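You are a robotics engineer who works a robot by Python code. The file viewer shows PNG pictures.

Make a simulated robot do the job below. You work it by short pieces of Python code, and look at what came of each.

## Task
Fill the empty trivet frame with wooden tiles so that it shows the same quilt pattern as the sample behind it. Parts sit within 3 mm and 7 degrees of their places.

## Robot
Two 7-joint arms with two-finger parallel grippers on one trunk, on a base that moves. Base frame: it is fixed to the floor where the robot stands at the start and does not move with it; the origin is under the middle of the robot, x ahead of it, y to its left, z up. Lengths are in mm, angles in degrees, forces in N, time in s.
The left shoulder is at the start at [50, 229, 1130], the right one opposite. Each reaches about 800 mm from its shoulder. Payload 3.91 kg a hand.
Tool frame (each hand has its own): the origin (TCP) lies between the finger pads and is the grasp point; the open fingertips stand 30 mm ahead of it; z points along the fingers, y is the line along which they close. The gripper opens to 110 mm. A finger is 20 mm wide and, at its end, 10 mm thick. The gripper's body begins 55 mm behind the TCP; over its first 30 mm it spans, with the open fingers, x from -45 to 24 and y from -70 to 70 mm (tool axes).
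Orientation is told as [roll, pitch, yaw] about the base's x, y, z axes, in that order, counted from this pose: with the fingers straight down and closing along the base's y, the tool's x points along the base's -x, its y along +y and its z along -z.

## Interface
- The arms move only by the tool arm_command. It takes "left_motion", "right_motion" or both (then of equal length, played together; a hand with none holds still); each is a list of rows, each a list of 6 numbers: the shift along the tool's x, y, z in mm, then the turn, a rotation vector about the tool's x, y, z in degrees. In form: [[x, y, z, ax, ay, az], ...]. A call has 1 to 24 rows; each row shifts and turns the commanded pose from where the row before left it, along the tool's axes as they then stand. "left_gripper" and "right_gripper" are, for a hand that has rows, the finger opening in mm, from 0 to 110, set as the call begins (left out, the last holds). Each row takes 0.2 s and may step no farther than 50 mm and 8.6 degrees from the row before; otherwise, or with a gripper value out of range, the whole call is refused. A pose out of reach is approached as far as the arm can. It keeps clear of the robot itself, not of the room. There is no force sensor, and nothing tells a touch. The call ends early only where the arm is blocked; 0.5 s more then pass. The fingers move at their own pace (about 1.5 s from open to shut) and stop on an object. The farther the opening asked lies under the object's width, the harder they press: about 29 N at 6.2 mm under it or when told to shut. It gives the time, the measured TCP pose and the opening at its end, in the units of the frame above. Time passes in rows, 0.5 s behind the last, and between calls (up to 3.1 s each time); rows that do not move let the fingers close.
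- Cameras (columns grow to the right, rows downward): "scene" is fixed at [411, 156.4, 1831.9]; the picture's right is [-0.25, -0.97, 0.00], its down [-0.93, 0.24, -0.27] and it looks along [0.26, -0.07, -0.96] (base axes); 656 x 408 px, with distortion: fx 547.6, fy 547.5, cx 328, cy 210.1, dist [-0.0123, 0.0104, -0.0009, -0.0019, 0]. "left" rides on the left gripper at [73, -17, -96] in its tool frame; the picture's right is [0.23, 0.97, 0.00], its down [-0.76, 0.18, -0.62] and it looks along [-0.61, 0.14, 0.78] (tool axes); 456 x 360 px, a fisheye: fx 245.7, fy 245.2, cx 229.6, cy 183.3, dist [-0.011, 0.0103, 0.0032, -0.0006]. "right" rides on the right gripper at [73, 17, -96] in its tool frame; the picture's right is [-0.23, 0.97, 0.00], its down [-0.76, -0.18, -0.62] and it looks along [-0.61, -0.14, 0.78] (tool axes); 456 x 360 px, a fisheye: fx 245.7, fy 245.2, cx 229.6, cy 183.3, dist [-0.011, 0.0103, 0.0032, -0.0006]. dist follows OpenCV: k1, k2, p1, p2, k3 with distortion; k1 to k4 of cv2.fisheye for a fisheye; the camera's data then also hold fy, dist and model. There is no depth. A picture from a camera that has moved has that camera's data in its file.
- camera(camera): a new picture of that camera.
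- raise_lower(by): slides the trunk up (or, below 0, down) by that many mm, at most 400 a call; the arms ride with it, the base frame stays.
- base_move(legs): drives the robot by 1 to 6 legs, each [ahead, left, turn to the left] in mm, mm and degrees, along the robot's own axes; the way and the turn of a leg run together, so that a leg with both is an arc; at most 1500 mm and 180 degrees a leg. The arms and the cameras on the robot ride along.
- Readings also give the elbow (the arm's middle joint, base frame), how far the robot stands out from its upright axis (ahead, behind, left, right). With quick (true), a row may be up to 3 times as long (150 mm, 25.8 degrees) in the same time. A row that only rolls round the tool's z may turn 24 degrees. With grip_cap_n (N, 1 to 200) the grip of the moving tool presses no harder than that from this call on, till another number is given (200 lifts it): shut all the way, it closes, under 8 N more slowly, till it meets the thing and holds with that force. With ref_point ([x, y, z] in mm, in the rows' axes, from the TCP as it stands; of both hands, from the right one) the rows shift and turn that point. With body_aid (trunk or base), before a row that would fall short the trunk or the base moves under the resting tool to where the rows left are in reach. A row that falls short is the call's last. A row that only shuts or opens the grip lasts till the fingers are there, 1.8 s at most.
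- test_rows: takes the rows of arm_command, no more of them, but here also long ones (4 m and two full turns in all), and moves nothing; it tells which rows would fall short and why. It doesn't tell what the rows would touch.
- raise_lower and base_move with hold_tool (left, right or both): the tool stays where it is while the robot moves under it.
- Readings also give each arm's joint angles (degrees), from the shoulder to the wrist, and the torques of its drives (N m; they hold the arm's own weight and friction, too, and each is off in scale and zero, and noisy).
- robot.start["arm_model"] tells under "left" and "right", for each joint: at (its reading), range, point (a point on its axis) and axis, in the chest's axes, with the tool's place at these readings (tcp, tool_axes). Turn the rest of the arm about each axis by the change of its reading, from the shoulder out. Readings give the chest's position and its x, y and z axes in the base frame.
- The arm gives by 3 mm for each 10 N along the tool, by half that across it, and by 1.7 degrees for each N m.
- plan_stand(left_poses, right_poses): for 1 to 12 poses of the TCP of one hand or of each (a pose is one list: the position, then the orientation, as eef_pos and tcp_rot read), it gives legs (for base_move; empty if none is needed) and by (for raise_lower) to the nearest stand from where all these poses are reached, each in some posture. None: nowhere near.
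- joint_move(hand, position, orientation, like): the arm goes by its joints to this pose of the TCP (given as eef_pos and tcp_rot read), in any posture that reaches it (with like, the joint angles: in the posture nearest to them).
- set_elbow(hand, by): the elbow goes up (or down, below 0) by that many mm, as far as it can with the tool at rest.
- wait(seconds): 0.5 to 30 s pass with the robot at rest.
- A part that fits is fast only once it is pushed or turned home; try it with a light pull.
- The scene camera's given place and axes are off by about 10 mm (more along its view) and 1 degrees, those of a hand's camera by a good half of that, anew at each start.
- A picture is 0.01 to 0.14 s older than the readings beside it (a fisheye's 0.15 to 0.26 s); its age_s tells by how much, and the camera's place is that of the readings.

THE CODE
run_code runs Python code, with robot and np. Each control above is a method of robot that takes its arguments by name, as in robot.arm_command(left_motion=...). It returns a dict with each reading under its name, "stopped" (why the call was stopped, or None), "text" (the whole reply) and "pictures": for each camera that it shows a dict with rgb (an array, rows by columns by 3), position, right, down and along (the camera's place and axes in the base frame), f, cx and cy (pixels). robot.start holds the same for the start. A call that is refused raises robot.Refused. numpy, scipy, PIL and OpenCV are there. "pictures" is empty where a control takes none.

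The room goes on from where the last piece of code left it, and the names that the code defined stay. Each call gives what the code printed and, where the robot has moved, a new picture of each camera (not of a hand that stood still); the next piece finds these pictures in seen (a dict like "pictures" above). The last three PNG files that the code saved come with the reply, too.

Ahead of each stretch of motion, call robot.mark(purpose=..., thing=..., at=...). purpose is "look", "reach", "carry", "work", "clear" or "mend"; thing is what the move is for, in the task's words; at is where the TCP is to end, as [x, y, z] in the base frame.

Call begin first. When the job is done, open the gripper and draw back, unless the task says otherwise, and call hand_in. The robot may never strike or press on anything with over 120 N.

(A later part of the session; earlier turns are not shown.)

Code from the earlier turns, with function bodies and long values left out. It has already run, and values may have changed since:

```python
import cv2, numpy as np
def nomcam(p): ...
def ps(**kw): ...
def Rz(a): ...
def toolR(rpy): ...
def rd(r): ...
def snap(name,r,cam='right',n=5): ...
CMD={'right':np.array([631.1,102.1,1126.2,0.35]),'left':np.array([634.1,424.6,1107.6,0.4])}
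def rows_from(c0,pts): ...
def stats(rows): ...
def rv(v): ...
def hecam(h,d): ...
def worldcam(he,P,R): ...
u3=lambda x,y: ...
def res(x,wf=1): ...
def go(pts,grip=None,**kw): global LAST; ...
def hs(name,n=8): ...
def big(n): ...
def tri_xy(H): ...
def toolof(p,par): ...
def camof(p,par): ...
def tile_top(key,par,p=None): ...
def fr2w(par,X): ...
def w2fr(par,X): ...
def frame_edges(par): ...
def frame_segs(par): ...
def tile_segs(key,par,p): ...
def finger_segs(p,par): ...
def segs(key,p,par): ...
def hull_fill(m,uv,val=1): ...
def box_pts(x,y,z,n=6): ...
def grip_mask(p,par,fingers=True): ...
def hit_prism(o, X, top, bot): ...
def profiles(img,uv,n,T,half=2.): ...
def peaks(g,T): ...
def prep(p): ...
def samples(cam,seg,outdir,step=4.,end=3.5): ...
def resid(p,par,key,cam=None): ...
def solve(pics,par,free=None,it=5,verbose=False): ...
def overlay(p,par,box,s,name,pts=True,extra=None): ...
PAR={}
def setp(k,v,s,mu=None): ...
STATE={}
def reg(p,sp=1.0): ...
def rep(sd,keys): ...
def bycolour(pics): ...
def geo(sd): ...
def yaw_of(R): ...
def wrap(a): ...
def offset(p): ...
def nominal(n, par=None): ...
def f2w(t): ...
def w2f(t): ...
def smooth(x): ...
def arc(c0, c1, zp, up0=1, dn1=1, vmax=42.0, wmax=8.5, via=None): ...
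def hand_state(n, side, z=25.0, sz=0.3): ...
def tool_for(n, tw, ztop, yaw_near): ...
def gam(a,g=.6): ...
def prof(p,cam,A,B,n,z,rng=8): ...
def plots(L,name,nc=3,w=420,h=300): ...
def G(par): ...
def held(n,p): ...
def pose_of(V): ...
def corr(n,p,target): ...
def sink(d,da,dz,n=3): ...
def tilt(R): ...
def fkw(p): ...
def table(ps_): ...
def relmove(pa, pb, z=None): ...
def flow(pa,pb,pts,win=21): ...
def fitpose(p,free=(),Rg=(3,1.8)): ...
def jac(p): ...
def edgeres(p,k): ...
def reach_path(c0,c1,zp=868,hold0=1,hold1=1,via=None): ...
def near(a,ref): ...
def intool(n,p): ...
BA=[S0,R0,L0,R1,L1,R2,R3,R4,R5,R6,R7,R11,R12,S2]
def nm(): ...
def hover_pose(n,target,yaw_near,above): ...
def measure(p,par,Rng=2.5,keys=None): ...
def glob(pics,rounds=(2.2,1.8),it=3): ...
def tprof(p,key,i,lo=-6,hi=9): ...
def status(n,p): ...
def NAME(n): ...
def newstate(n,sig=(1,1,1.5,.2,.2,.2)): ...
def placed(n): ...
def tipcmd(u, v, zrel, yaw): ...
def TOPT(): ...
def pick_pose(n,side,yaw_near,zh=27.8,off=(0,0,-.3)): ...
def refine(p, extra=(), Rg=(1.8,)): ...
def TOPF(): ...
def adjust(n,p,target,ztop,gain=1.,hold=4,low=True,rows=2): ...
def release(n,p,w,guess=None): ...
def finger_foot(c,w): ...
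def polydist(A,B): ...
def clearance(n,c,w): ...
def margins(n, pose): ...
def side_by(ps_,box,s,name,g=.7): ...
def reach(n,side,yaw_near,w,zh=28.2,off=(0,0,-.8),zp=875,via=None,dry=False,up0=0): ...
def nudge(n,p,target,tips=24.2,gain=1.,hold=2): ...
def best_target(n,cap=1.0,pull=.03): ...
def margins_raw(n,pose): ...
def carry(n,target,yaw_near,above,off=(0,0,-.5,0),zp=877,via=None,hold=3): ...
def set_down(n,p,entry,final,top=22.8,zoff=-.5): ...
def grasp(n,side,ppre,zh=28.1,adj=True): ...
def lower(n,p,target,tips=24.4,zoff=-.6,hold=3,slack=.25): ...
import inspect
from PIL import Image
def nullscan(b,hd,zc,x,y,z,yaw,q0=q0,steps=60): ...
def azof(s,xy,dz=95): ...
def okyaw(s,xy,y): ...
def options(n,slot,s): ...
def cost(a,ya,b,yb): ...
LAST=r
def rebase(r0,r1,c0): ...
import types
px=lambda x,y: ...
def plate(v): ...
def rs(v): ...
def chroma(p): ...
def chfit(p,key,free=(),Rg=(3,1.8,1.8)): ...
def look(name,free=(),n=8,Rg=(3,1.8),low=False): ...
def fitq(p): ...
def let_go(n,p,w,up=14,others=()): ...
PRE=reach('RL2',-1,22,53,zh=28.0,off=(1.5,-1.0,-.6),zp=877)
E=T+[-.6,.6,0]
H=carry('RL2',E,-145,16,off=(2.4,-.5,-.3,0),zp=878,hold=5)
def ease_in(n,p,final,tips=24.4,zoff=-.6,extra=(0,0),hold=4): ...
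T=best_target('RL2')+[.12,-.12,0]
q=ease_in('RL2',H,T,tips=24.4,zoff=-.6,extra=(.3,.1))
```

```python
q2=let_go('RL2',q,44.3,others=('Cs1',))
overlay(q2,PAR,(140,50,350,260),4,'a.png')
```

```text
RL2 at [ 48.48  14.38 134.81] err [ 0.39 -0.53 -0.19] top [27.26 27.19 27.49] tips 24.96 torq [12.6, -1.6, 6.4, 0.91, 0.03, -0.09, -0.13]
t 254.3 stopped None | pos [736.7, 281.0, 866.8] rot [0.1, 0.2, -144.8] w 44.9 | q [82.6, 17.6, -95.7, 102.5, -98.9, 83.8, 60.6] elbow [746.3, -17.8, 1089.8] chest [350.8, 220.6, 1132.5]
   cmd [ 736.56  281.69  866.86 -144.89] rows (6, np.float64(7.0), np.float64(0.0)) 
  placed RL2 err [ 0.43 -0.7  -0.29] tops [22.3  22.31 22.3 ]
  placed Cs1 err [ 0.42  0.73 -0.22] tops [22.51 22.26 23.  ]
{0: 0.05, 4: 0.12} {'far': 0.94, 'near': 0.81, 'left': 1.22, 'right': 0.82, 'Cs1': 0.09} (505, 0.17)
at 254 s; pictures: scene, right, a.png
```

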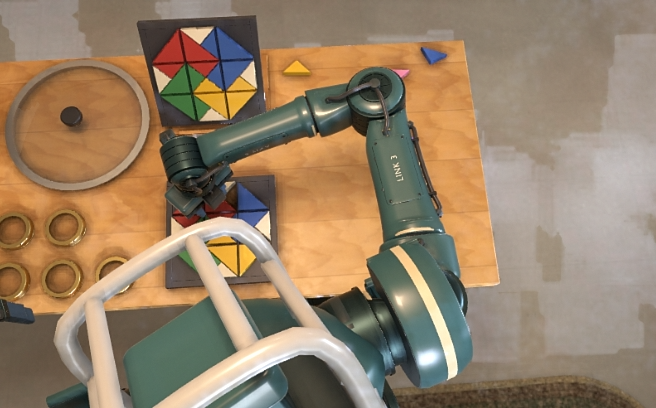

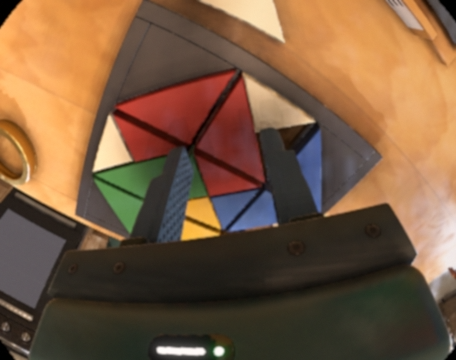

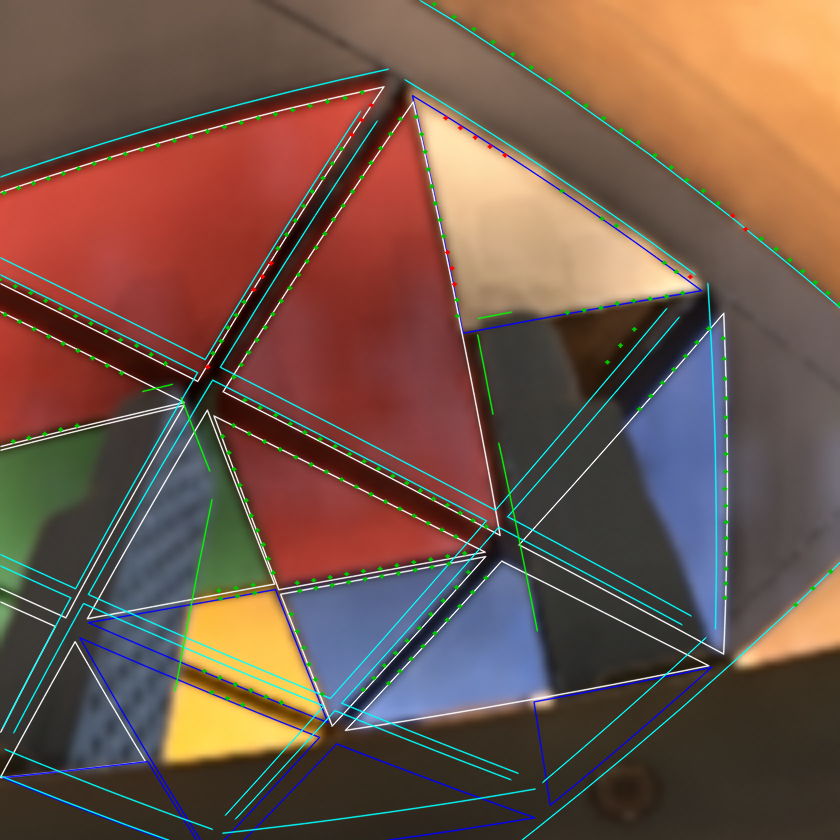

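```python
print(PAR[STATE['Bs1']].round(1))
BIAS=np.array([1.0,-.6,-.5])
PRE=reach('Bs1',-1,-120,40,zh=28.1,off=(1.3,-1.0,-.4),zp=878)
overlay(PRE,PAR,(120,60,330,250),4,'a.png')
```

```text
[ 954.3 -227.9  149. ]
[ 953.3 -227.1  839.8 -121. ] ('Pink', 31.5)
21 every row is in reach
t 258.6 stopped None | pos [952.5, -226.3, 839.9] rot [0.1, -0.1, -121.0] w 39.8 | q [80.5, 57.5, -95.8, 48.8, -84.8, 76.4, -58.0] elbow [663.7, -211.9, 1100.5] chest [351.0, 221.6, 1130.8]
   cmd [ 953.34 -227.09  839.82 -121.  ] rows (21, np.float64(39.3), np.float64(1.7)) 
R116 offset [ 0.39  0.3  -0.67  0.03] tilt [-0.14 -0.01] sd [0.18 0.16 0.29] rms (124, 0.24)
Bs1@table [954.39, -227.74, 148.75] +- [0.11, 0.13, 0.28]
[[ -0.35 -13.27  27.81]
 [-29.04  15.15  27.91]
 [ 28.06  15.42  27.79]] {0: -0.08, 4: -0.42, 5: -0.46, 4002: -0.5}
at 259 s; pictures: scene, right, a.png
```

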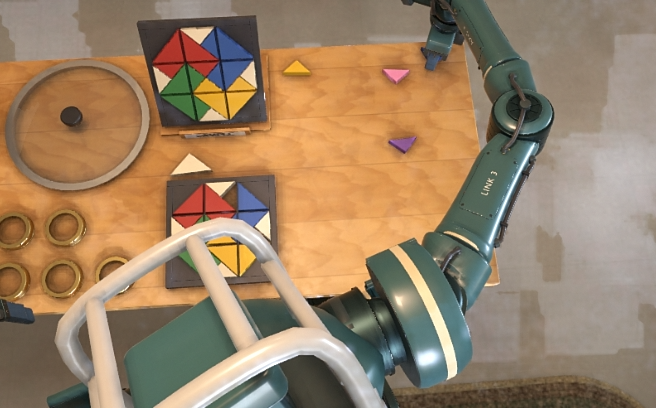

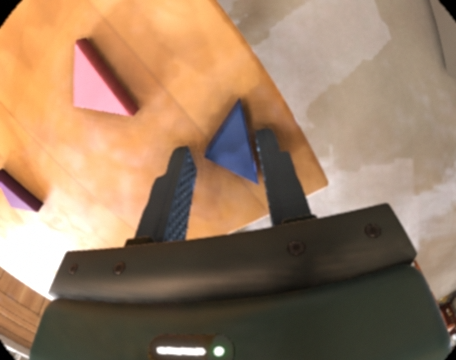

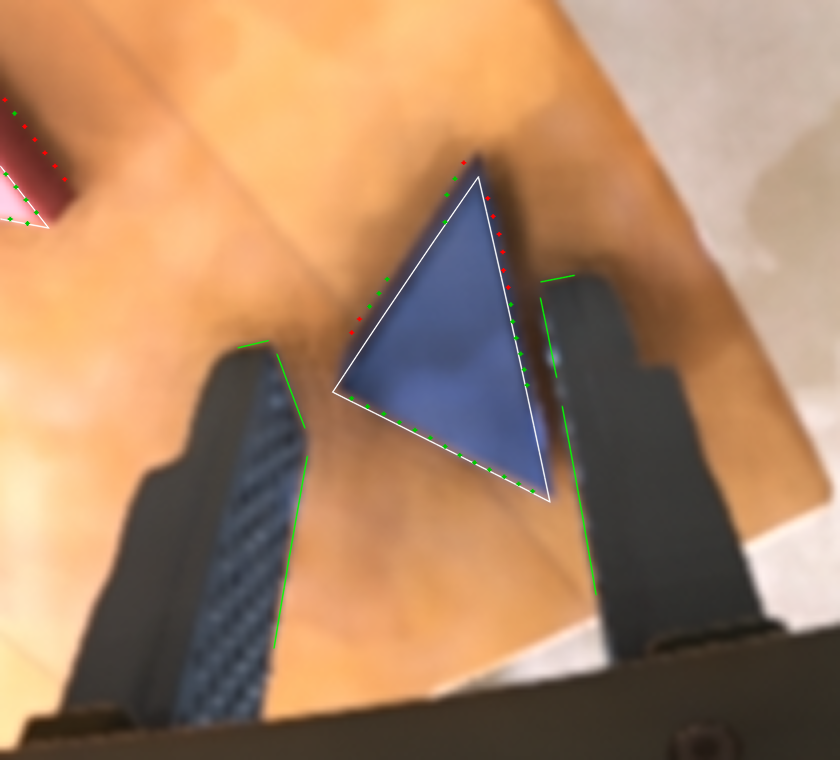

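```python
p=grasp('Bs1',-1,PRE,zh=28.0)
T=best_target('Bs1'); print(T-nominal('Bs1'),margins('Bs1',T))
BIAS=np.array([1.8,-.9,-.2])
H=carry('Bs1',T,-190,16,off=(2.6,-1.0,-.2,0),zp=880,hold=5)
overlay(H,PAR,(120,40,330,250),4,'a.png')
```

```text
t 259.8 stopped None | pos [952.5, -226.4, 840.1] rot [0.1, -0.1, -121.0] w 28.1 | q [80.5, 57.5, -95.8, 48.8, -84.8, 76.4, -58.0] elbow [663.7, -211.9, 1100.5] chest [351.0, 221.6, 1130.8]
   cmd [ 953.34 -227.09  839.82 -121.  ] rows (1, np.float64(0.0), np.float64(0.0)) 
R117 offset [ 0.6   0.21 -0.48  0.06] tilt [-0.13 -0.02] sd [0.28 0.19 0.4 ] rms (109, 0.21)
  in hand [-0.35 -0.84 28.02] {0: -0.04, 5: -0.21, 4002: -0.14}
[ 0.66571291  0.17394087 -0.00447414] {'far': 0.78, 'near': 2.12, 'right': 0.77, 'Cs1': 1.31, 'RL2': 0.75}
18 every row is in reach
t 264.5 stopped None | pos [744.5, 248.7, 864.2] rot [0.1, 0.1, 170.0] w 28.1 | q [82.5, 23.5, -95.5, 106.0, -99.0, 83.9, 103.3] elbow [744.9, -48.3, 1090.3] chest [350.6, 221.7, 1129.2]
   cmd [ 745.4   249.63  864.54 -189.97] rows (23, np.float64(39.8), np.float64(5.3)) 
R118 offset [ 1.46 -1.26 -0.18  0.04] tilt [-0.22 -0.08] sd [0.13 0.11 0.11] rms (430, 0.22)
Bs1 at [ 62.48 -15.6   89.96] err [-0.52 -0.48 -0.04] top [38.48 38.55 38.65] tips 36.49 torq [12.53, -1.64, 6.15, 0.67, 0.02, -0.08, -0.14]
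{0: -0.11, 5: 0.07, 4002: -1.4} [-0.54, -0.23, 27.94, -90.08, -0.03, -0.03, 0.22]
at 265 s; pictures: scene, right, a.png
```

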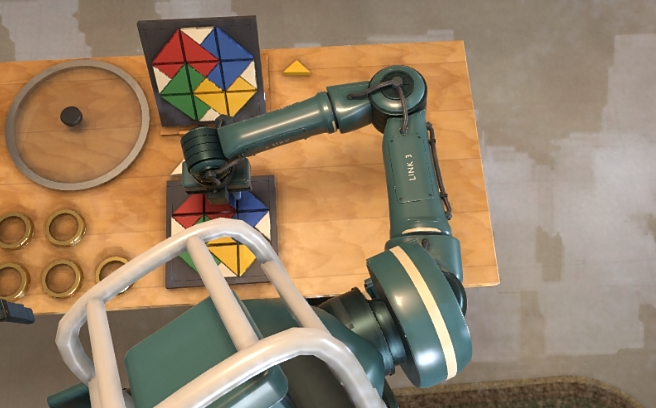

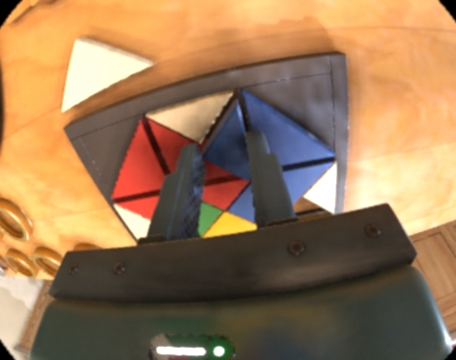

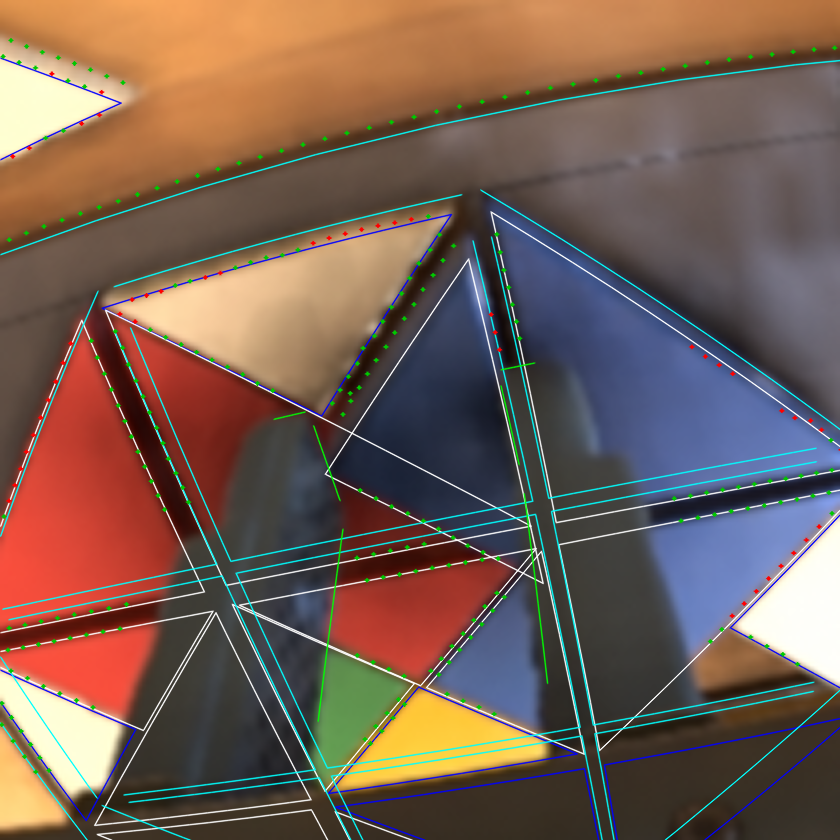

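```python
T=best_target('Bs1'); print(T-nominal('Bs1'),margins('Bs1',T))
q=lower('Bs1',H,T,tips=24.3,zoff=-.3,slack=0,hold=4)
overlay(q,PAR,(140,60,310,230),5,'a.png')
```

```text
[ 0.69209817  0.14434402 -0.0050795 ] {'far': 0.76, 'near': 2.14, 'right': 0.74, 'Cs1': 1.19, 'RL2': 0.72}
t 266.2 stopped None | pos [746.2, 249.1, 852.5] rot [0.1, 0.1, 170.0] w 28.1 | q [82.0, 23.1, -97.1, 105.0, -99.9, 82.2, 103.0] elbow [741.9, -46.2, 1087.2] chest [351.3, 222.0, 1131.0]
   cmd [ 746.7   250.04  852.45 -189.93] rows (8, np.float64(4.8), np.float64(0.0)) 
R119 offset [ 1.3  -1.02  0.37 -0.02] tilt [-0.15 -0.16] sd [0.11 0.1  0.1 ] rms (404, 0.27)
Bs1 at [ 63.56 -14.82  89.87] err [ 0.56  0.31 -0.13] top [26.92 26.92 27.09] tips 24.94 torq [12.49, -1.49, 6.42, 0.87, 0.02, -0.07, -0.14]
{0: 0.02, 4002: -0.92} {'far': 0.93, 'near': 1.97, 'right': 0.84, 'Cs1': 1.3, 'RL2': 0.46}
at 266 s; pictures: scene, right, a.png
```

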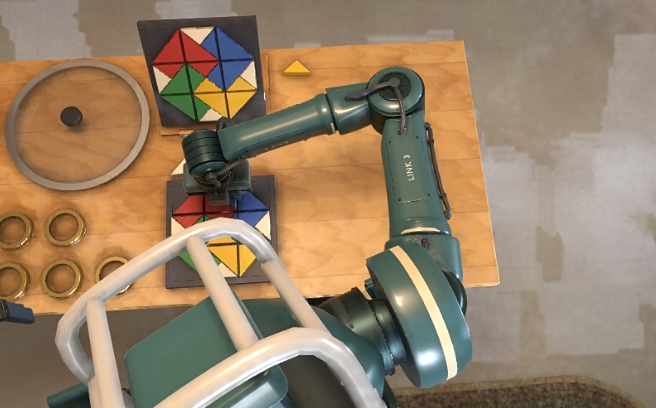

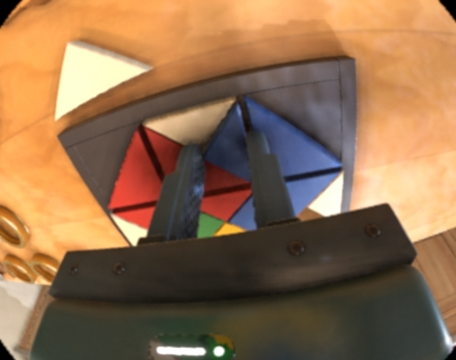

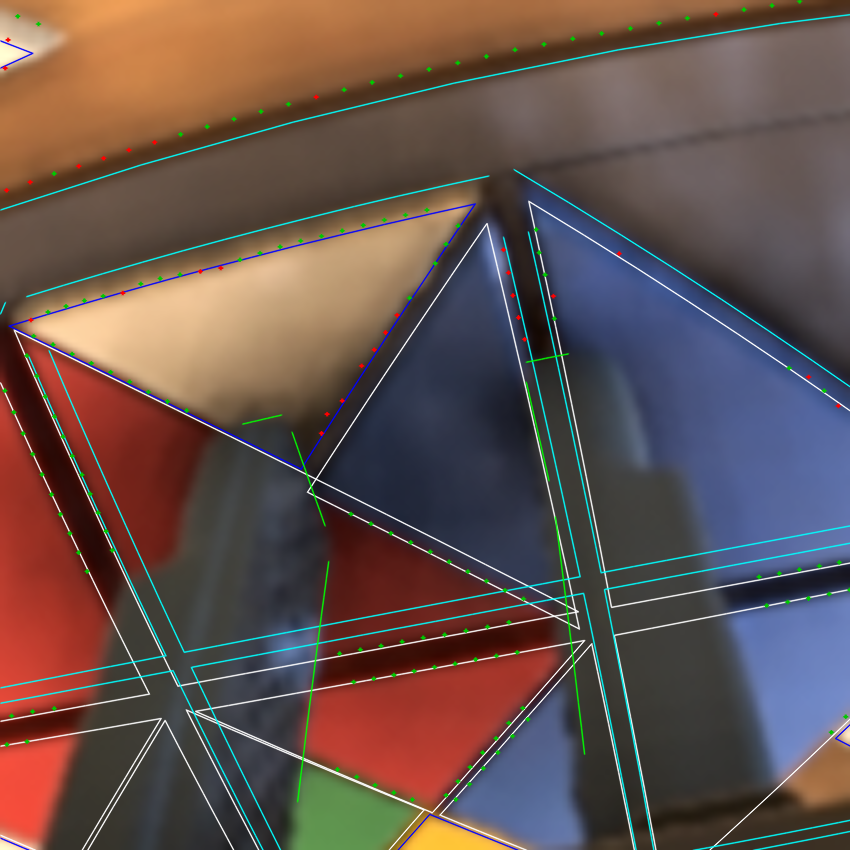

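```python
q2=let_go('Bs1',q,31.6)
overlay(q2,PAR,(140,60,310,230),5,'a.png')
```

```text
Bs1 at [ 63.56 -14.82  89.87] err [ 0.56  0.31 -0.13] top [26.92 26.92 27.09] tips 24.94 torq [12.49, -1.49, 6.42, 0.87, 0.02, -0.07, -0.14]
t 267.8 stopped None | pos [747.2, 250.2, 867.9] rot [0.1, 0.1, 170.0] w 31.2 | q [83.3, 23.4, -95.9, 105.8, -98.4, 83.5, 103.2] elbow [742.4, -49.6, 1096.9] chest [351.3, 221.9, 1130.9]
   cmd [ 746.7   250.04  866.45 -189.93] rows (6, np.float64(7.0), np.float64(0.0)) 
  placed Bs1 err [ 0.24 -0.28 -0.07] tops [22.31 22.31 22.31]
{0: -0.05, 2: -0.25, 4: 0.06} {'far': 1.23, 'near': 1.67, 'right': 0.28, 'Cs1': 1.89, 'RL2': 0.99} (441, 0.22)
at 268 s; pictures: scene, right, a.png
```

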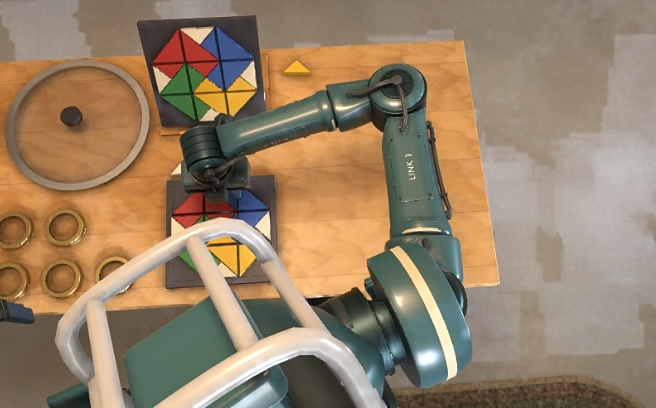

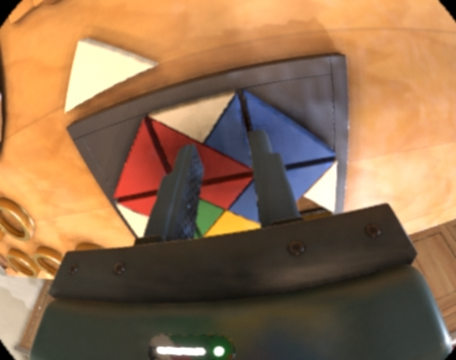

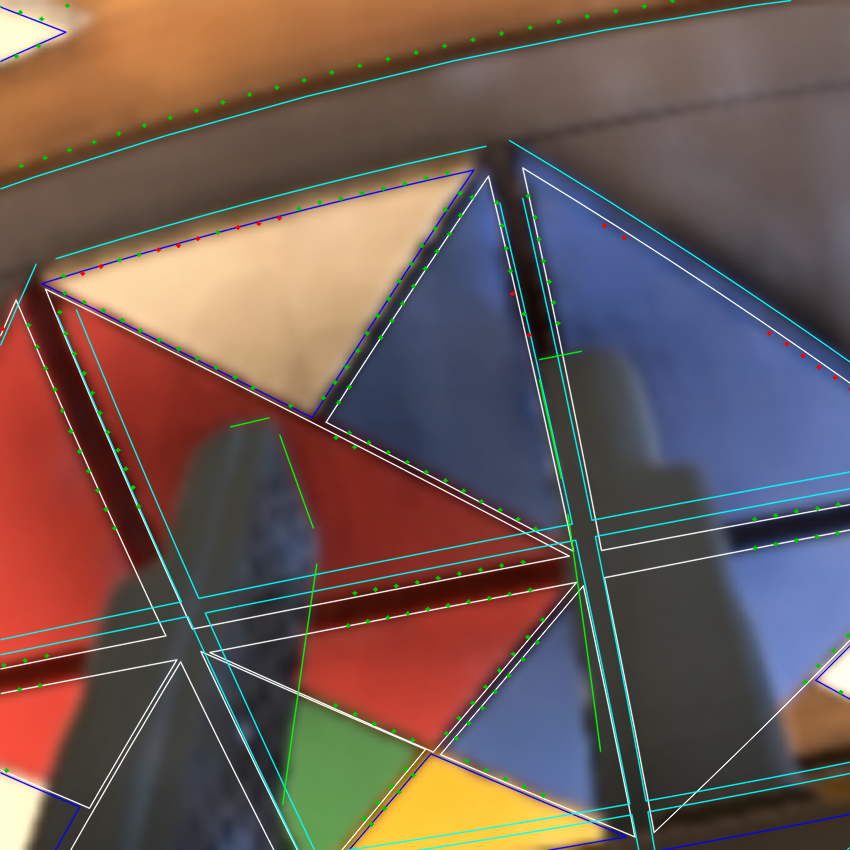

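```python
def hand_pts():
    g=lambda a,b,n:np.linspace(a,b,n); L=[]
    L+=[[x,y,z] for x in g(-45,24,8) for y in g(-70,70,15) for z in (-55,-70,-85)]
    L+=[[r*np.cos(t),r*np.sin(t),z] for r,zs in((50,(-95,-110,-130)),(54,(-150,-170,-190))) for z in zs for t in g(0,6.28,24)]
    L+=[[73+x,17+y,-96+z] for x in(-25,0,25) for y in(-25,0,25) for z in(-25,0,25)]
    L+=[[x,y,z] for x in(-10,10) for y in(-45,45) for z in g(-55,30,6)]
    return np.array(L,float)
HP=hand_pts()
def sample_dist(c):
    X=w2fr(PAR,c[:3]+HP@toolR([0,0,c[3]]).T); t=np.radians(55.2); up=np.array([np.cos(t),0,np.sin(t)]); nn=np.array([-np.sin(t),0,np.cos(t)]); D=X-[219.5,10,13.2]
    a=D@up; b=D[:,1]; n_=D@nn
    d=np.linalg.norm(np.c_[np.maximum(0,np.maximum(-a,a-210)),np.maximum(0,np.abs(b)-105),np.maximum(0,np.maximum(n_-10,-120-n_))],axis=1); return d.min()
tg=pick_pose('Ys1',-1,-283,28.1,(.6,-2.3,-.9)); print(tg.round(1),w2f(tg[[0,1,3]]).round(1))
via=fr2w(PAR,[195,-163,0])[0,:2]
pts=arc(CMD['right'],tg,878,up0=0,dn1=2,via=via,wmax=7.2)
yaw0=CMD['right'][3]; s_=np.array([(p_[3]-yaw0)/(tg[3]-yaw0) for p_ in pts]); 
for p_,s1 in zip(pts,np.minimum(1,s_*1.17)): p_[3]=yaw0+s1*(tg[3]-yaw0)
for p_ in pts: print(w2f(p_[[0,1,3]]).round(),round(p_[2]),round(sample_dist(p_),1))
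rows=rows_from(CMD['right'],pts+[pts[-1]]*3); print(stats(rows),robot.test_rows(right_motion=rows)['text'])
r_=robot.camera(camera='left'); Image.fromarray(r_['pictures']['left']['rgb']).resize((912,720),Image.LANCZOS).save('a.png')
```

```text
[ 995.5   59.6  840.3 -282.9] [ 340.5 -158.6   87. ]
[ 69. -25. 177.] 875 109.9
[ 83. -48. 171.] 878 100.5
[102. -77. 163.] 878 86.0
[ 122. -102.  155.] 878 68.1
[ 143. -124.  146.] 878 46.8
[ 163. -142.  138.] 878 33.4
[ 184. -157.  130.] 878 30.5
[ 206. -168.  121.] 878 36.0
[ 227. -176.  113.] 878 18.9
[ 249. -179.  105.] 878 23.0
[ 271. -180.   97.] 878 32.1
[ 294. -176.   88.] 878 35.3
[ 316. -170.   87.] 878 25.4
[ 333. -162.   87.] 872 17.6
[ 341. -159.   87.] 859 13.8
[ 341. -159.   87.] 846 12.9
[ 341. -159.   87.] 840 10.4
(20, np.float64(35.1), np.float64(8.3)) every row is in reach
at 268 s; pictures: scene, a.png
```

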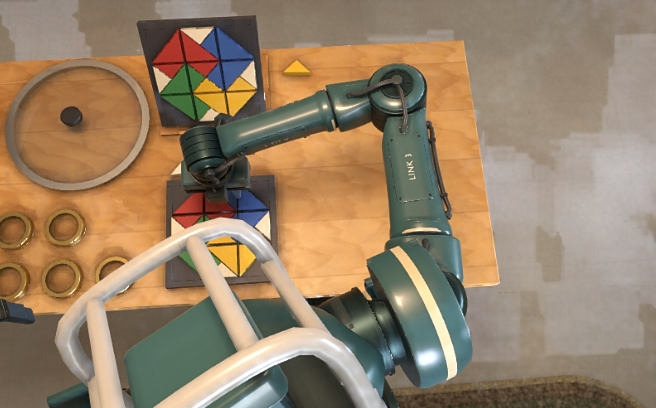

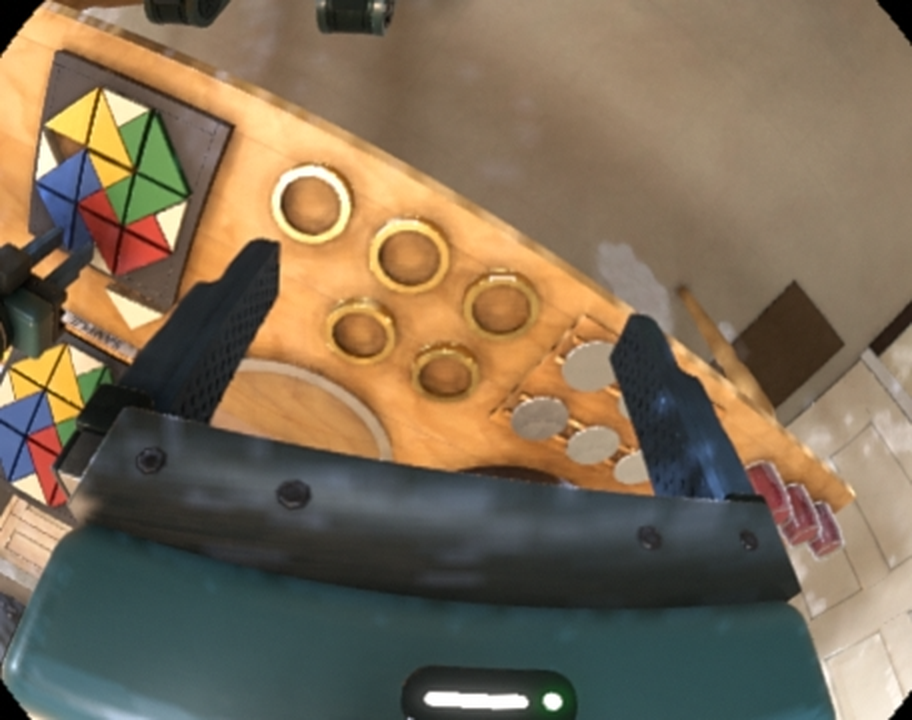

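```python
s=snap('S_'+nm(),LAST,'scene',10); reg(s); cS=camof(s,PAR)
for uv,zs in (((285,76),(895,925,955)),((287,50),(1000,1030))):
    for z in zs: print(uv,z,(w2fr(PAR,cS.onz([uv],z))[0,:2]-w2f([901.6,48.4,0])[:2]).round(1))
from PIL import ImageDraw
box=(160,110,280,220); sc_=8
im=Image.fromarray(np.clip(255*(s['avg']/255)**.6,0,255).astype('uint8')).crop(box).resize((120*sc_,110*sc_),Image.BICUBIC); d=ImageDraw.Draw(im)
c=CMD['right']+[1.3,-1,0,0]; X=c[:3]+HP@toolR([0,0,c[3]]).T; U=(cS.proj(X)+.5-box[:2])*sc_
for (x,y),h in zip(U,HP):
    if h[2] in(-55,-85) and (abs(h[1])==70 or h[0] in(-45,24)): d.ellipse([x-2,y-2,x+2,y+2],fill='yellow' if h[2]==-55 else 'red')
    if h[2] in(-130,-190): d.ellipse([x-2,y-2,x+2,y+2],fill='cyan' if h[2]==-130 else 'magenta')
im.save('a.png')
```

```text
(285, 76) 895 [10.1 31.3]
(285, 76) 925 [-6.6 30.8]
(285, 76) 955 [-23.4  30.4]
(287, 50) 1000 [ 0.8 24.4]
(287, 50) 1030 [-17.7  24.1]
at 268 s; pictures: a.png
```

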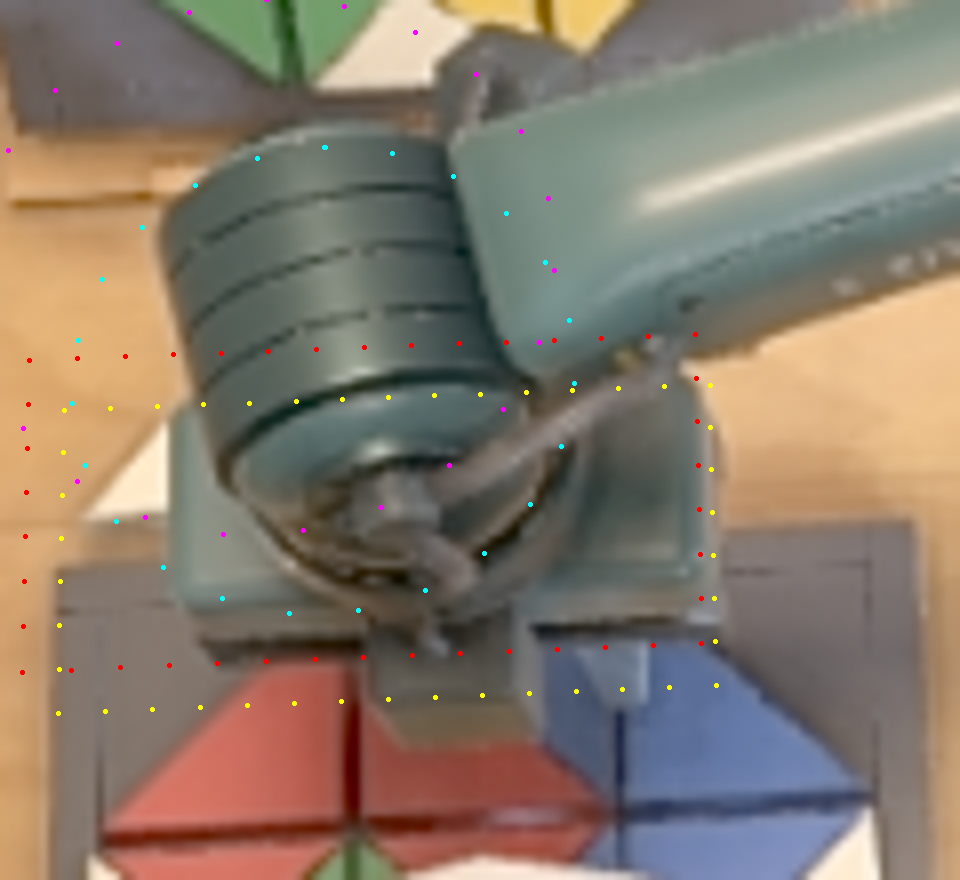

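```python
box=(150,110,290,250); sc_=7
im=Image.fromarray(np.clip(255*(s['avg']/255)**.6,0,255).astype('uint8')).crop(box).resize((140*sc_,140*sc_),Image.BICUBIC); d=ImageDraw.Draw(im)
pj=lambda X:[tuple(u) for u in (cS.proj(np.array(X))+.5-box[:2])*sc_]
for n,k in STATE.items():
    V=tile_top(k,PAR)[0]; d.line(pj(V[[0,1,2,0]]),fill='white')
d.line(pj(fr2w(PAR,[[105,105,12.9],[105,-105,12.9],[-105,-105,12.9],[-105,105,12.9],[105,105,12.9]])),fill='cyan')
P,R=toolof(q2,PAR); print(P,c)
for y in (-15.6,-25.6,15.6,25.6): d.line(pj([P+R@[-10,y,30],P+R@[-10,y,-20]]),fill='yellow')
d.line(pj([P+R@[0,0,30],P+R@[0,0,-190]]),fill='magenta')
for z in (-55,-190,): 
    x,y=pj([P+R@[0,0,z]])[0]; d.ellipse([x-4,y-4,x+4,y+4],fill='magenta')
x,y=pj([LAST['right_elbow']])[0]; print('elbow px',cS.proj(np.array([LAST['right_elbow']])))
im.save('a.png'); print(vars(cS)['t'],s['position'])
```

```text
[748.25811774 249.06911532 866.48505874] [ 748.00204467  249.03824898  866.44816275 -189.93164256]
elbow px [[388.6955428   95.55510133]]
[ 400.7159028   153.07092459 1830.55013892] [ 411.   156.4 1831.9]
at 268 s; pictures: a.png
```

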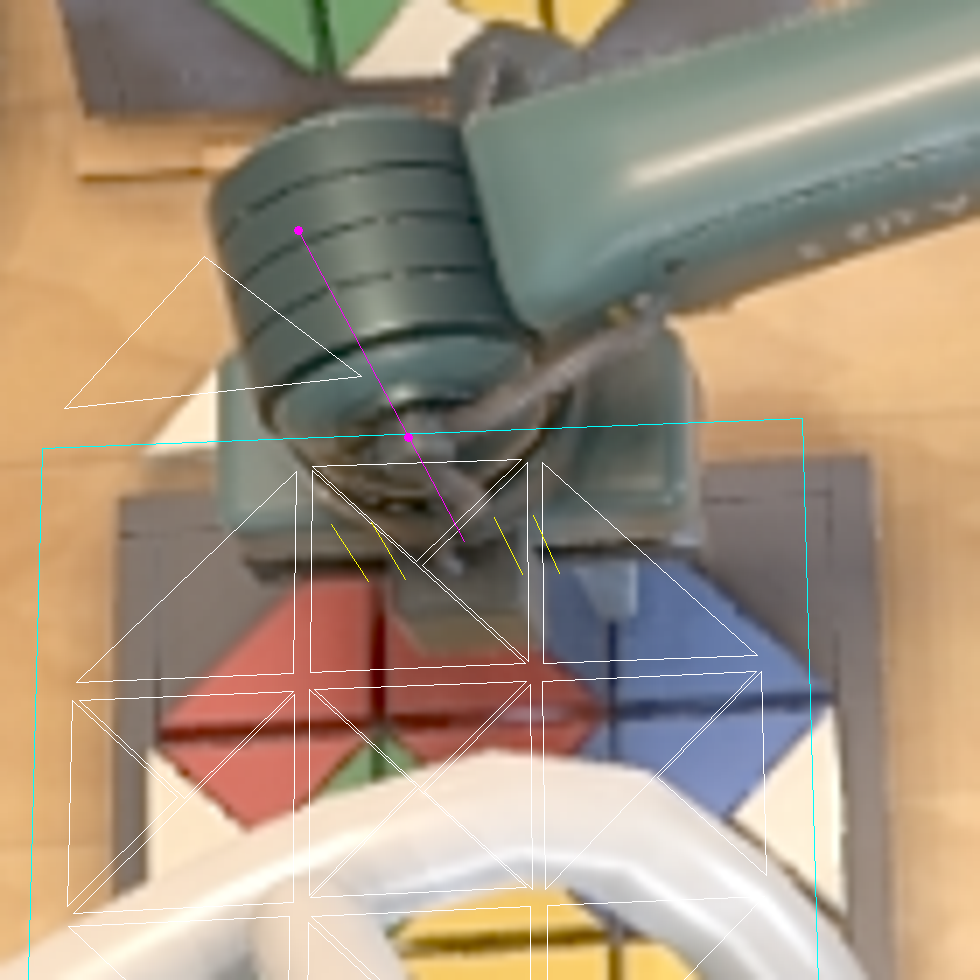

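```python
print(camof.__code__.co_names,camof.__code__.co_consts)
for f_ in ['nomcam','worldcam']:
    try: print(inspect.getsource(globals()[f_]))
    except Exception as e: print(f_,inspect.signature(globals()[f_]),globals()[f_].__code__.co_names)
print([k for k in PAR if not k.startswith('pose_') and '@' not in k])
# any other helper's globals that I may have overwritten in this session
mine={'REM','SH','TG','OP','best','names','inv','slot','pk','r0','c0','SB','cS','px','obs','SAMP','BIAS','HP','via','rows','box','pj','qa','qq','E','T','H','M','a','b','c','d','k','o','s','f','q0','pts','axs','P','R','X','U','V','im','tg','cost','options','rs','plate','save','cur','ry','uv','zs','h','x','y','z','v','t','n','e','cc','hd','zc','pl','sy','sr'}
import dis
for nme,fn in list(globals().items()):
    if isinstance(fn,types.FunctionType) and fn.__globals__ is globals():
        def gl(co): 
            out={i.argval for i in dis.get_instructions(co) if i.opname=='LOAD_GLOBAL'}
            for c_ in co.co_consts:
                if hasattr(c_,'co_code'): out|=gl(c_)
            return out
        hit=gl(fn.__code__)&mine
        if hit: print(nme,hit)
```

```text
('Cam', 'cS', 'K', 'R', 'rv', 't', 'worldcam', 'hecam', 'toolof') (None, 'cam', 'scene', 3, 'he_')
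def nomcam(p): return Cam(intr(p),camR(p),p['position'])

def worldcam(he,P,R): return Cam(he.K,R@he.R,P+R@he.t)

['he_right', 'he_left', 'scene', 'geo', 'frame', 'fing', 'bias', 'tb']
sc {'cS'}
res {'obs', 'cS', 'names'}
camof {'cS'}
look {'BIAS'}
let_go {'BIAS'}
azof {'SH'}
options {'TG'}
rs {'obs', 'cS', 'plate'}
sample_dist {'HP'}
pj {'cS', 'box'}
at 268 s; pictures: none, as the robot has not moved
```

```python
cS=nomcam(s); cSc=camof(s,PAR); print(cSc.t,cSc.R.round(4))
box=(150,110,290,250); sc_=7
im=Image.fromarray(np.clip(255*(s['avg']/255)**.6,0,255).astype('uint8')).crop(box).resize((140*sc_,140*sc_),Image.BICUBIC); d=ImageDraw.Draw(im)
pj=lambda X:[tuple(u) for u in (cSc.proj(np.array(X))+.5-box[:2])*sc_]
d.line(pj(fr2w(PAR,[[105,105,12.9],[105,-105,12.9],[-105,-105,12.9],[-105,105,12.9],[105,105,12.9]])),fill='cyan')
P,R=toolof(q2,PAR)
for (x,y),h in zip(pj(P+HP@R.T),HP):
    if h[2] in(-55,-85) and (abs(h[1])==70 or h[0] in(-45,24)): d.ellipse([x-2,y-2,x+2,y+2],fill='yellow' if h[2]==-55 else 'red')
    if h[2] in(-130,-190): d.ellipse([x-2,y-2,x+2,y+2],fill='cyan' if h[2]==-130 else 'magenta')
im.save('a.png')
for uv,zs in (((285,76),(895,925,955)),((287,50),(1000,1030))):
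    for z in zs: print(uv,z,(w2fr(PAR,cSc.onz([uv],z))[0,:2]-w2f([901.6,48.4,0])[:2]).round(1))
k=STATE['Ys1']; print(PAR[k].round(2)); solve([x for x in BA if k in x.get('meas',{})],PAR,free=[k]); print(PAR[k].round(2))
overlay(s,PAR,(240,10,340,100),8,'b.png')
```

```text
[ 405.8579514   154.73546229 1831.22506946] [[-0.2382 -0.9369  0.2561]
 [-0.971   0.2244 -0.0824]
 [ 0.0198 -0.2683 -0.9631]]
(285, 76) 895 [21.5 47. ]
(285, 76) 925 [ 4.6 46.1]
(285, 76) 955 [-12.4  45.2]
(287, 50) 1000 [11.7 38.1]
(287, 50) 1030 [-7.  37.4]
[996.5   57.19 -12.94]
[996.63  57.25 -13.05]
at 268 s; pictures: a.png, b.png
```

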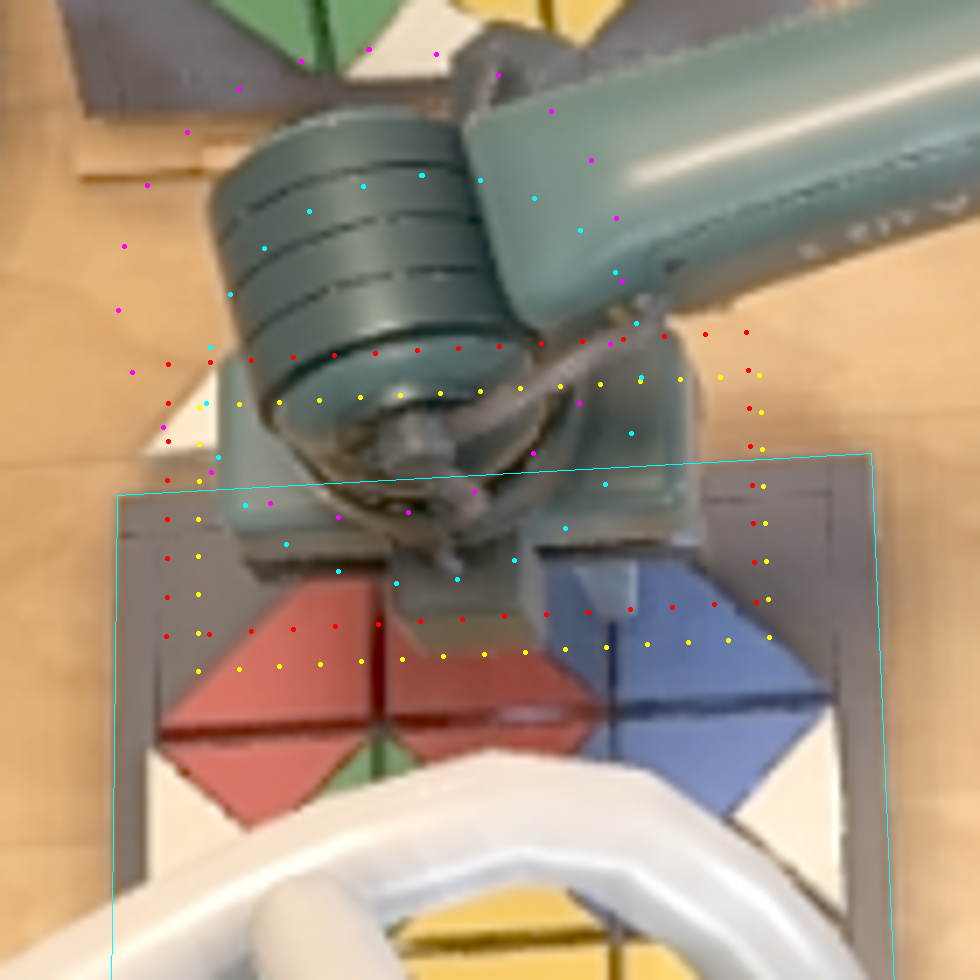

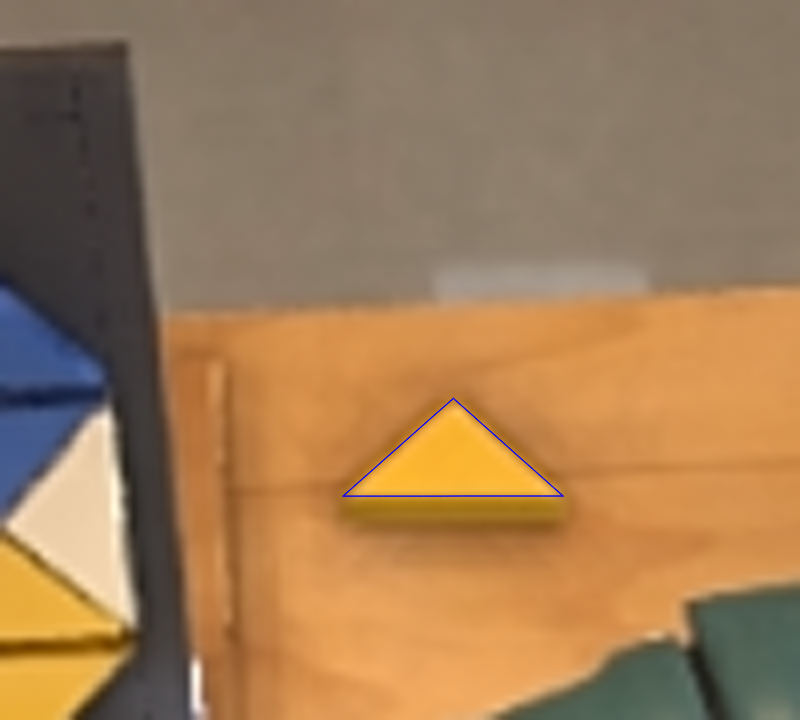

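```python
tg=pick_pose('Ys1',-1,-283,28.1,(.6,-2.0,-.9))
pts=arc(CMD['right'],tg,878,up0=0,dn1=2,via=via,wmax=7.2)
yaw0=CMD['right'][3]; s_=np.array([(p_[3]-yaw0)/(tg[3]-yaw0) for p_ in pts])
for p_,s1 in zip(pts,np.minimum(1,s_*1.17)): p_[3]=yaw0+s1*(tg[3]-yaw0)
print(min(sample_dist(p_) for p_ in pts),clearance('Ys1',tg,40))
robot.mark(purpose='reach',thing=NAME('Ys1'),at=[float(x) for x in tg[:3]])
go(pts+[pts[-1]]*3,grip=40,grip_cap_n=200)
BIAS=np.array([.6,-1.8,-.9])
PRE=look(nm(),free=[STATE['Ys1']]); print(intool('Ys1',PRE).round(2),edgeres(PRE,STATE['Ys1'])); print(LAST['right_joint torques'])
overlay(PRE,PAR,(120,60,330,250),4,'a.png')
```

```text
10.694976179143676 ('Pink', 172.5)
t 271.9 stopped None | pos [996.3, 59.9, 840.0] rot [0.0, -0.2, 76.9] w 40.3 | q [80.4, 29.3, -90.8, 50.6, -92.8, 80.4, 134.7] elbow [736.7, -81.0, 1082.7] chest [350.4, 221.4, 1128.7]
   cmd [ 995.64   59.34  840.32 -283.05] rows (20, np.float64(35.0), np.float64(8.3)) 
R122 offset [ 1.87 -1.55 -0.9  -0.08] tilt [ 0.26 -0.01] sd [0.27 0.3  0.44] rms (68, 0.2)
Ys1@table [996.59, 57.22, -13.08] +- [0.19, 0.19, 0.41]
[[  0.87 -13.53  28.09]
 [-27.66  15.05  28.24]
 [ 29.45  15.01  27.99]] {0: -0.06, 4: 0.12, 5: -0.1, 4002: -0.52}
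[15.63, -1.28, 4.94, 0.16, 0.04, -0.08, -0.14]
at 272 s; pictures: scene, right, a.png
```

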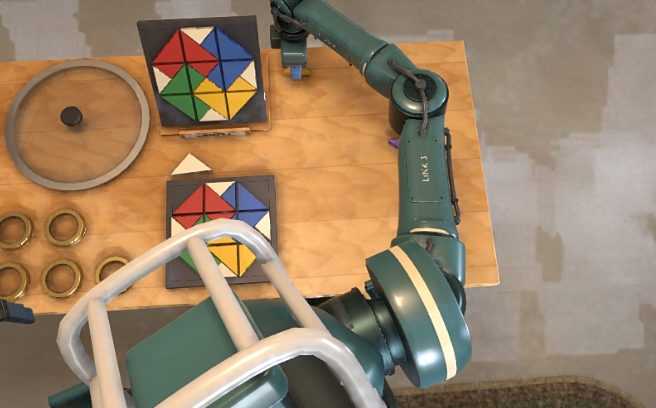

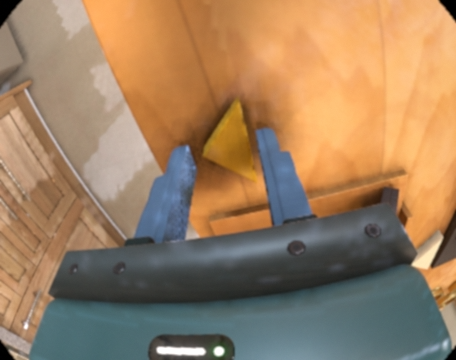

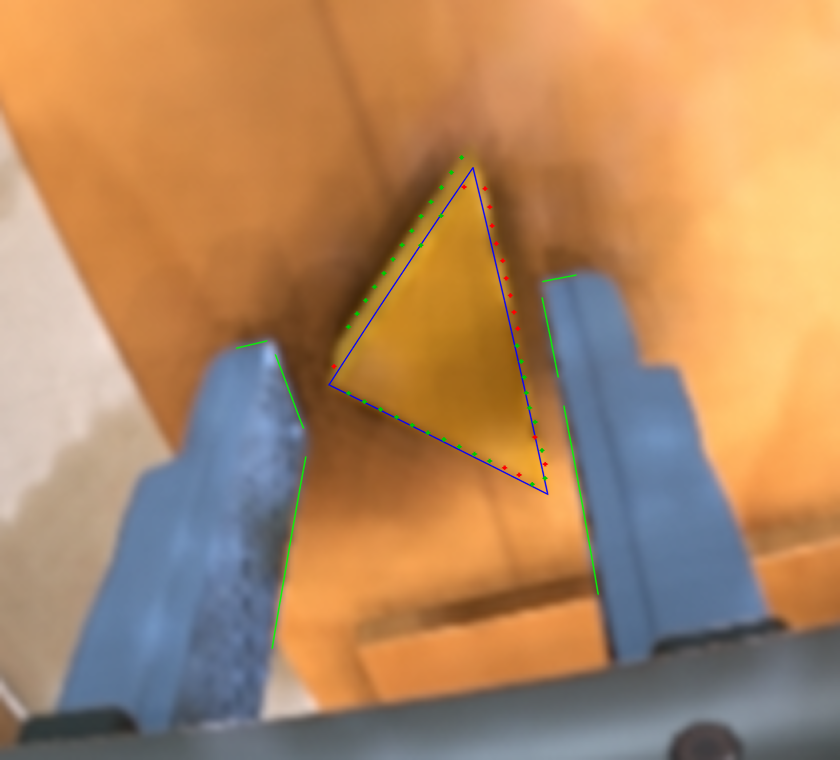

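```python
p=grasp('Ys1',-1,PRE,zh=28.1)
T=best_target('Ys1'); print(T-nominal('Ys1'),margins('Ys1',T))
tgt=tool_for('Ys1',f2w(T),TOPF()+16,-280); print(tgt.round(1))
print(robot.test_rows(right_motion=rows_from(CMD['right'],arc(CMD['right'],tgt,878,dn1=2,via=fr2w(PAR,[170,-150,0])[0,:2])))['text'])
for pose in ([-300,1300,1100,0,0,90],[-700,700,1100,0,0,180],[100,1500,1100,0,0,90]):
    print(pose,ps(left_poses=[pose]))
for qq,el in nullscan((131,360),10,1130,tgt[0],tgt[1],853,-280)[::4]: print(qq.round(),el.round())
```

```text
t 273.3 stopped None | pos [996.2, 60.0, 840.0] rot [0.0, -0.2, 76.9] w 28.5 | q [80.4, 29.3, -90.8, 50.6, -92.8, 80.4, 134.7] elbow [736.7, -81.0, 1082.7] chest [350.4, 221.3, 1128.7]
   cmd [ 995.64   59.34  840.32 -283.05] rows (1, np.float64(0.0), np.float64(0.0)) 
R123 offset [ 1.73 -1.22 -1.11 -0.09] tilt [ 0.25 -0.01] sd [0.48 0.58 0.47] rms (47, 0.18)
  in hand [ 1.18 -0.24 27.89] {0: -0.19, 4: -0.18, 5: -0.16, 4002: -0.95}
[ 0.34174533 -0.46854945  0.00467746] {'near': 0.94, 'left': 1.92, 'right': 0.98, 'Cs3': 1.01, 'BL2': 0.93}
[ 662.   216.   864.2 -280. ]
right hand would fall short: row 10, 11, 12, 13, 14 (row 10: joint 6, 7 at its end (1 is at the shoulder); short by 10.0 mm and 0.0 degrees; another posture of the arm reaches the last pose; with body_aid the robot looks for a place from which the rows are in reach)
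[-300, 1300, 1100, 0, 0, 90] legs: [[-225.0, 600.0, 0.0]] by: 0.0
[-700, 700, 1100, 0, 0, 180] legs: [[-450.0, 225.0, 0.0], [0.0, 0.0, 30.0]] by: 100.0
[100, 1500, 1100, 0, 0, 90] legs: [[0.0, 600.0, 0.0]] by: 100.0
[ 114.   31. -144.   91.  -65.   51.  151.] [ 498.   41. 1224.]
[ 107.   37. -132.   91.  -75.   59.  155.] [ 496.   15. 1192.]
[  99.   42. -119.   91.  -83.   67.  156.] [ 492.   -4. 1158.]
[  89.   44. -105.   91.  -91.   75.  157.] [ 487.  -15. 1122.]
[ 80.  45. -91.  91. -98.  82. 156.] [ 481.  -20. 1088.]
[  72.   45.  -80.   91. -103.   87.  155.] [ 476.  -19. 1061.]
[  62.   43.  -66.   91. -110.   95.  153.] [ 468.  -13. 1026.]
[  54.   39.  -53.   91. -118.  102.  150.] [459.   1. 991.]
[  47.   33.  -40.   91. -127.  109.  145.] [448.  22. 958.]
at 273 s; pictures: scene, right
```

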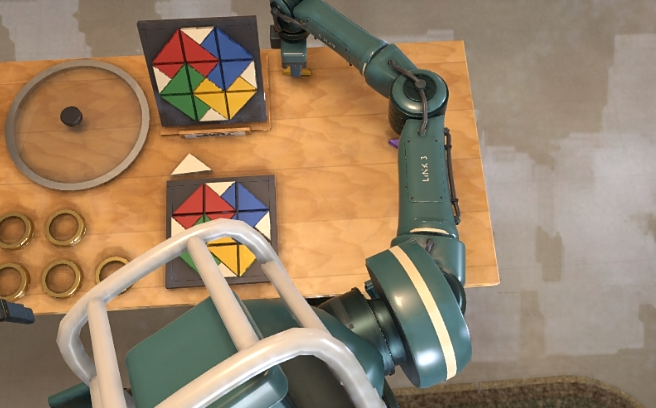

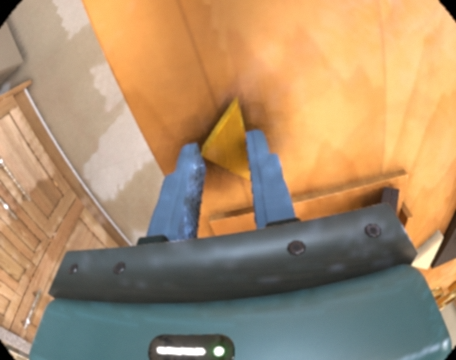

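```python
robot.mark(purpose='carry',thing=NAME('Ys1'),at=[float(tgt[0]),float(tgt[1]),852.])
c=CMD['right'].copy(); e_=np.r_[fr2w(PAR,[226,-166,0])[0,:2],880,-280]
pts=[c+(e_-c)*np.array([a,a,b,a]) for a,b in zip([0,.08,.3,.58,.85,1],[.25,.65,.92,1,1,1])]
print([round(sample_dist(p_),1) for p_ in pts])
dw=np.array([tgt[0]+6,tgt[1]-3])-e_[:2]; print(dw,[round(sample_dist(e_+np.r_[dw*a,0,0]),1) for a in np.linspace(0,1,11)])
assert min(sample_dist(e_+np.r_[dw*a,0,0]) for a in np.linspace(0,1,41))>10
r0=go(pts); c0=CMD['right'].copy(); assert r0['stopped'] is None and 27.5<r0['right_grip_width']<29
leg=Rz(-10.0)[:2,:2]@dw; print(leg)
r=robot.base_move(legs=[[float(leg[0]),float(leg[1]),0]]); LAST=r; print(r['text'])
CMD['right']=rebase(r0,LAST,c0); print(CMD['right'])
```

```text
[np.float64(14.0), np.float64(14.6), np.float64(17.1), np.float64(23.5), np.float64(25.4), np.float64(26.0)]
[-213.48167766  140.85617687] [np.float64(26.0), np.float64(23.4), np.float64(36.9), np.float64(41.2), np.float64(51.2), np.float64(67.3), np.float64(87.6), np.float64(109.7), np.float64(132.2), np.float64(155.1), np.float64(178.0)]
t 274.9 stopped None | pos [881.5, 72.9, 879.2] rot [0.1, 0.2, 79.8] w 28.5 | q [83.2, 46.5, -90.8, 92.4, -95.0, 84.7, 156.3] elbow [697.5, -165.8, 1101.7] chest [350.4, 221.4, 1128.7]
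   cmd [ 881.45   72.11  880.   -280.  ] rows (6, np.float64(32.3), np.float64(0.9)) 
[-185.77899286  175.78695933]
clock: 277.2
left_eef_pos: [330.4, 718.3, 1099.9]
left_tcp_rot: [-0.1, 0.0, 10.4]
left_grip_width: 110.1
left_joint angles: [114.3, 83.8, -75.2, 133.9, -59.0, 114.9, -122.5]
left_joint torques: [4.28, -4.08, 2.43, -3.03, 0.0, 0.09, 0.19]
left_elbow: [136.1, 902.5, 1158.4]
right_eef_pos: [667.5, 212.9, 879.9]
right_tcp_rot: [0.3, 0.1, 80.2]
right_grip_width: 28.5
right_joint angles: [83.2, 46.3, -90.7, 92.2, -94.8, 84.8, 156.3]
right_joint torques: [12.57, -1.01, 6.45, 0.24, 0.11, -0.06, -0.16]
right_elbow: [486.5, -23.0, 1100.7]
trunk travel left (down, up): [-348.0, 155.0]
robot x, y, heading: [136.7, 358.0, 10.1]
stands out: [559.0, 295.0, 598.0, 502.0]
chest position: [136.5, 358.9, 1129.7]
chest axes: [[0.9838, 0.1791, -0.0001], [-0.1791, 0.9838, 0.0003], [0.0002, -0.0003, 1.0]]
0.31465735868452427 [668.4 212.5 881. ] [667.5 212.1 880.7]
[ 667.90953037  212.31939586  880.         -279.68534264]
at 277 s; pictures: scene, right, left
```

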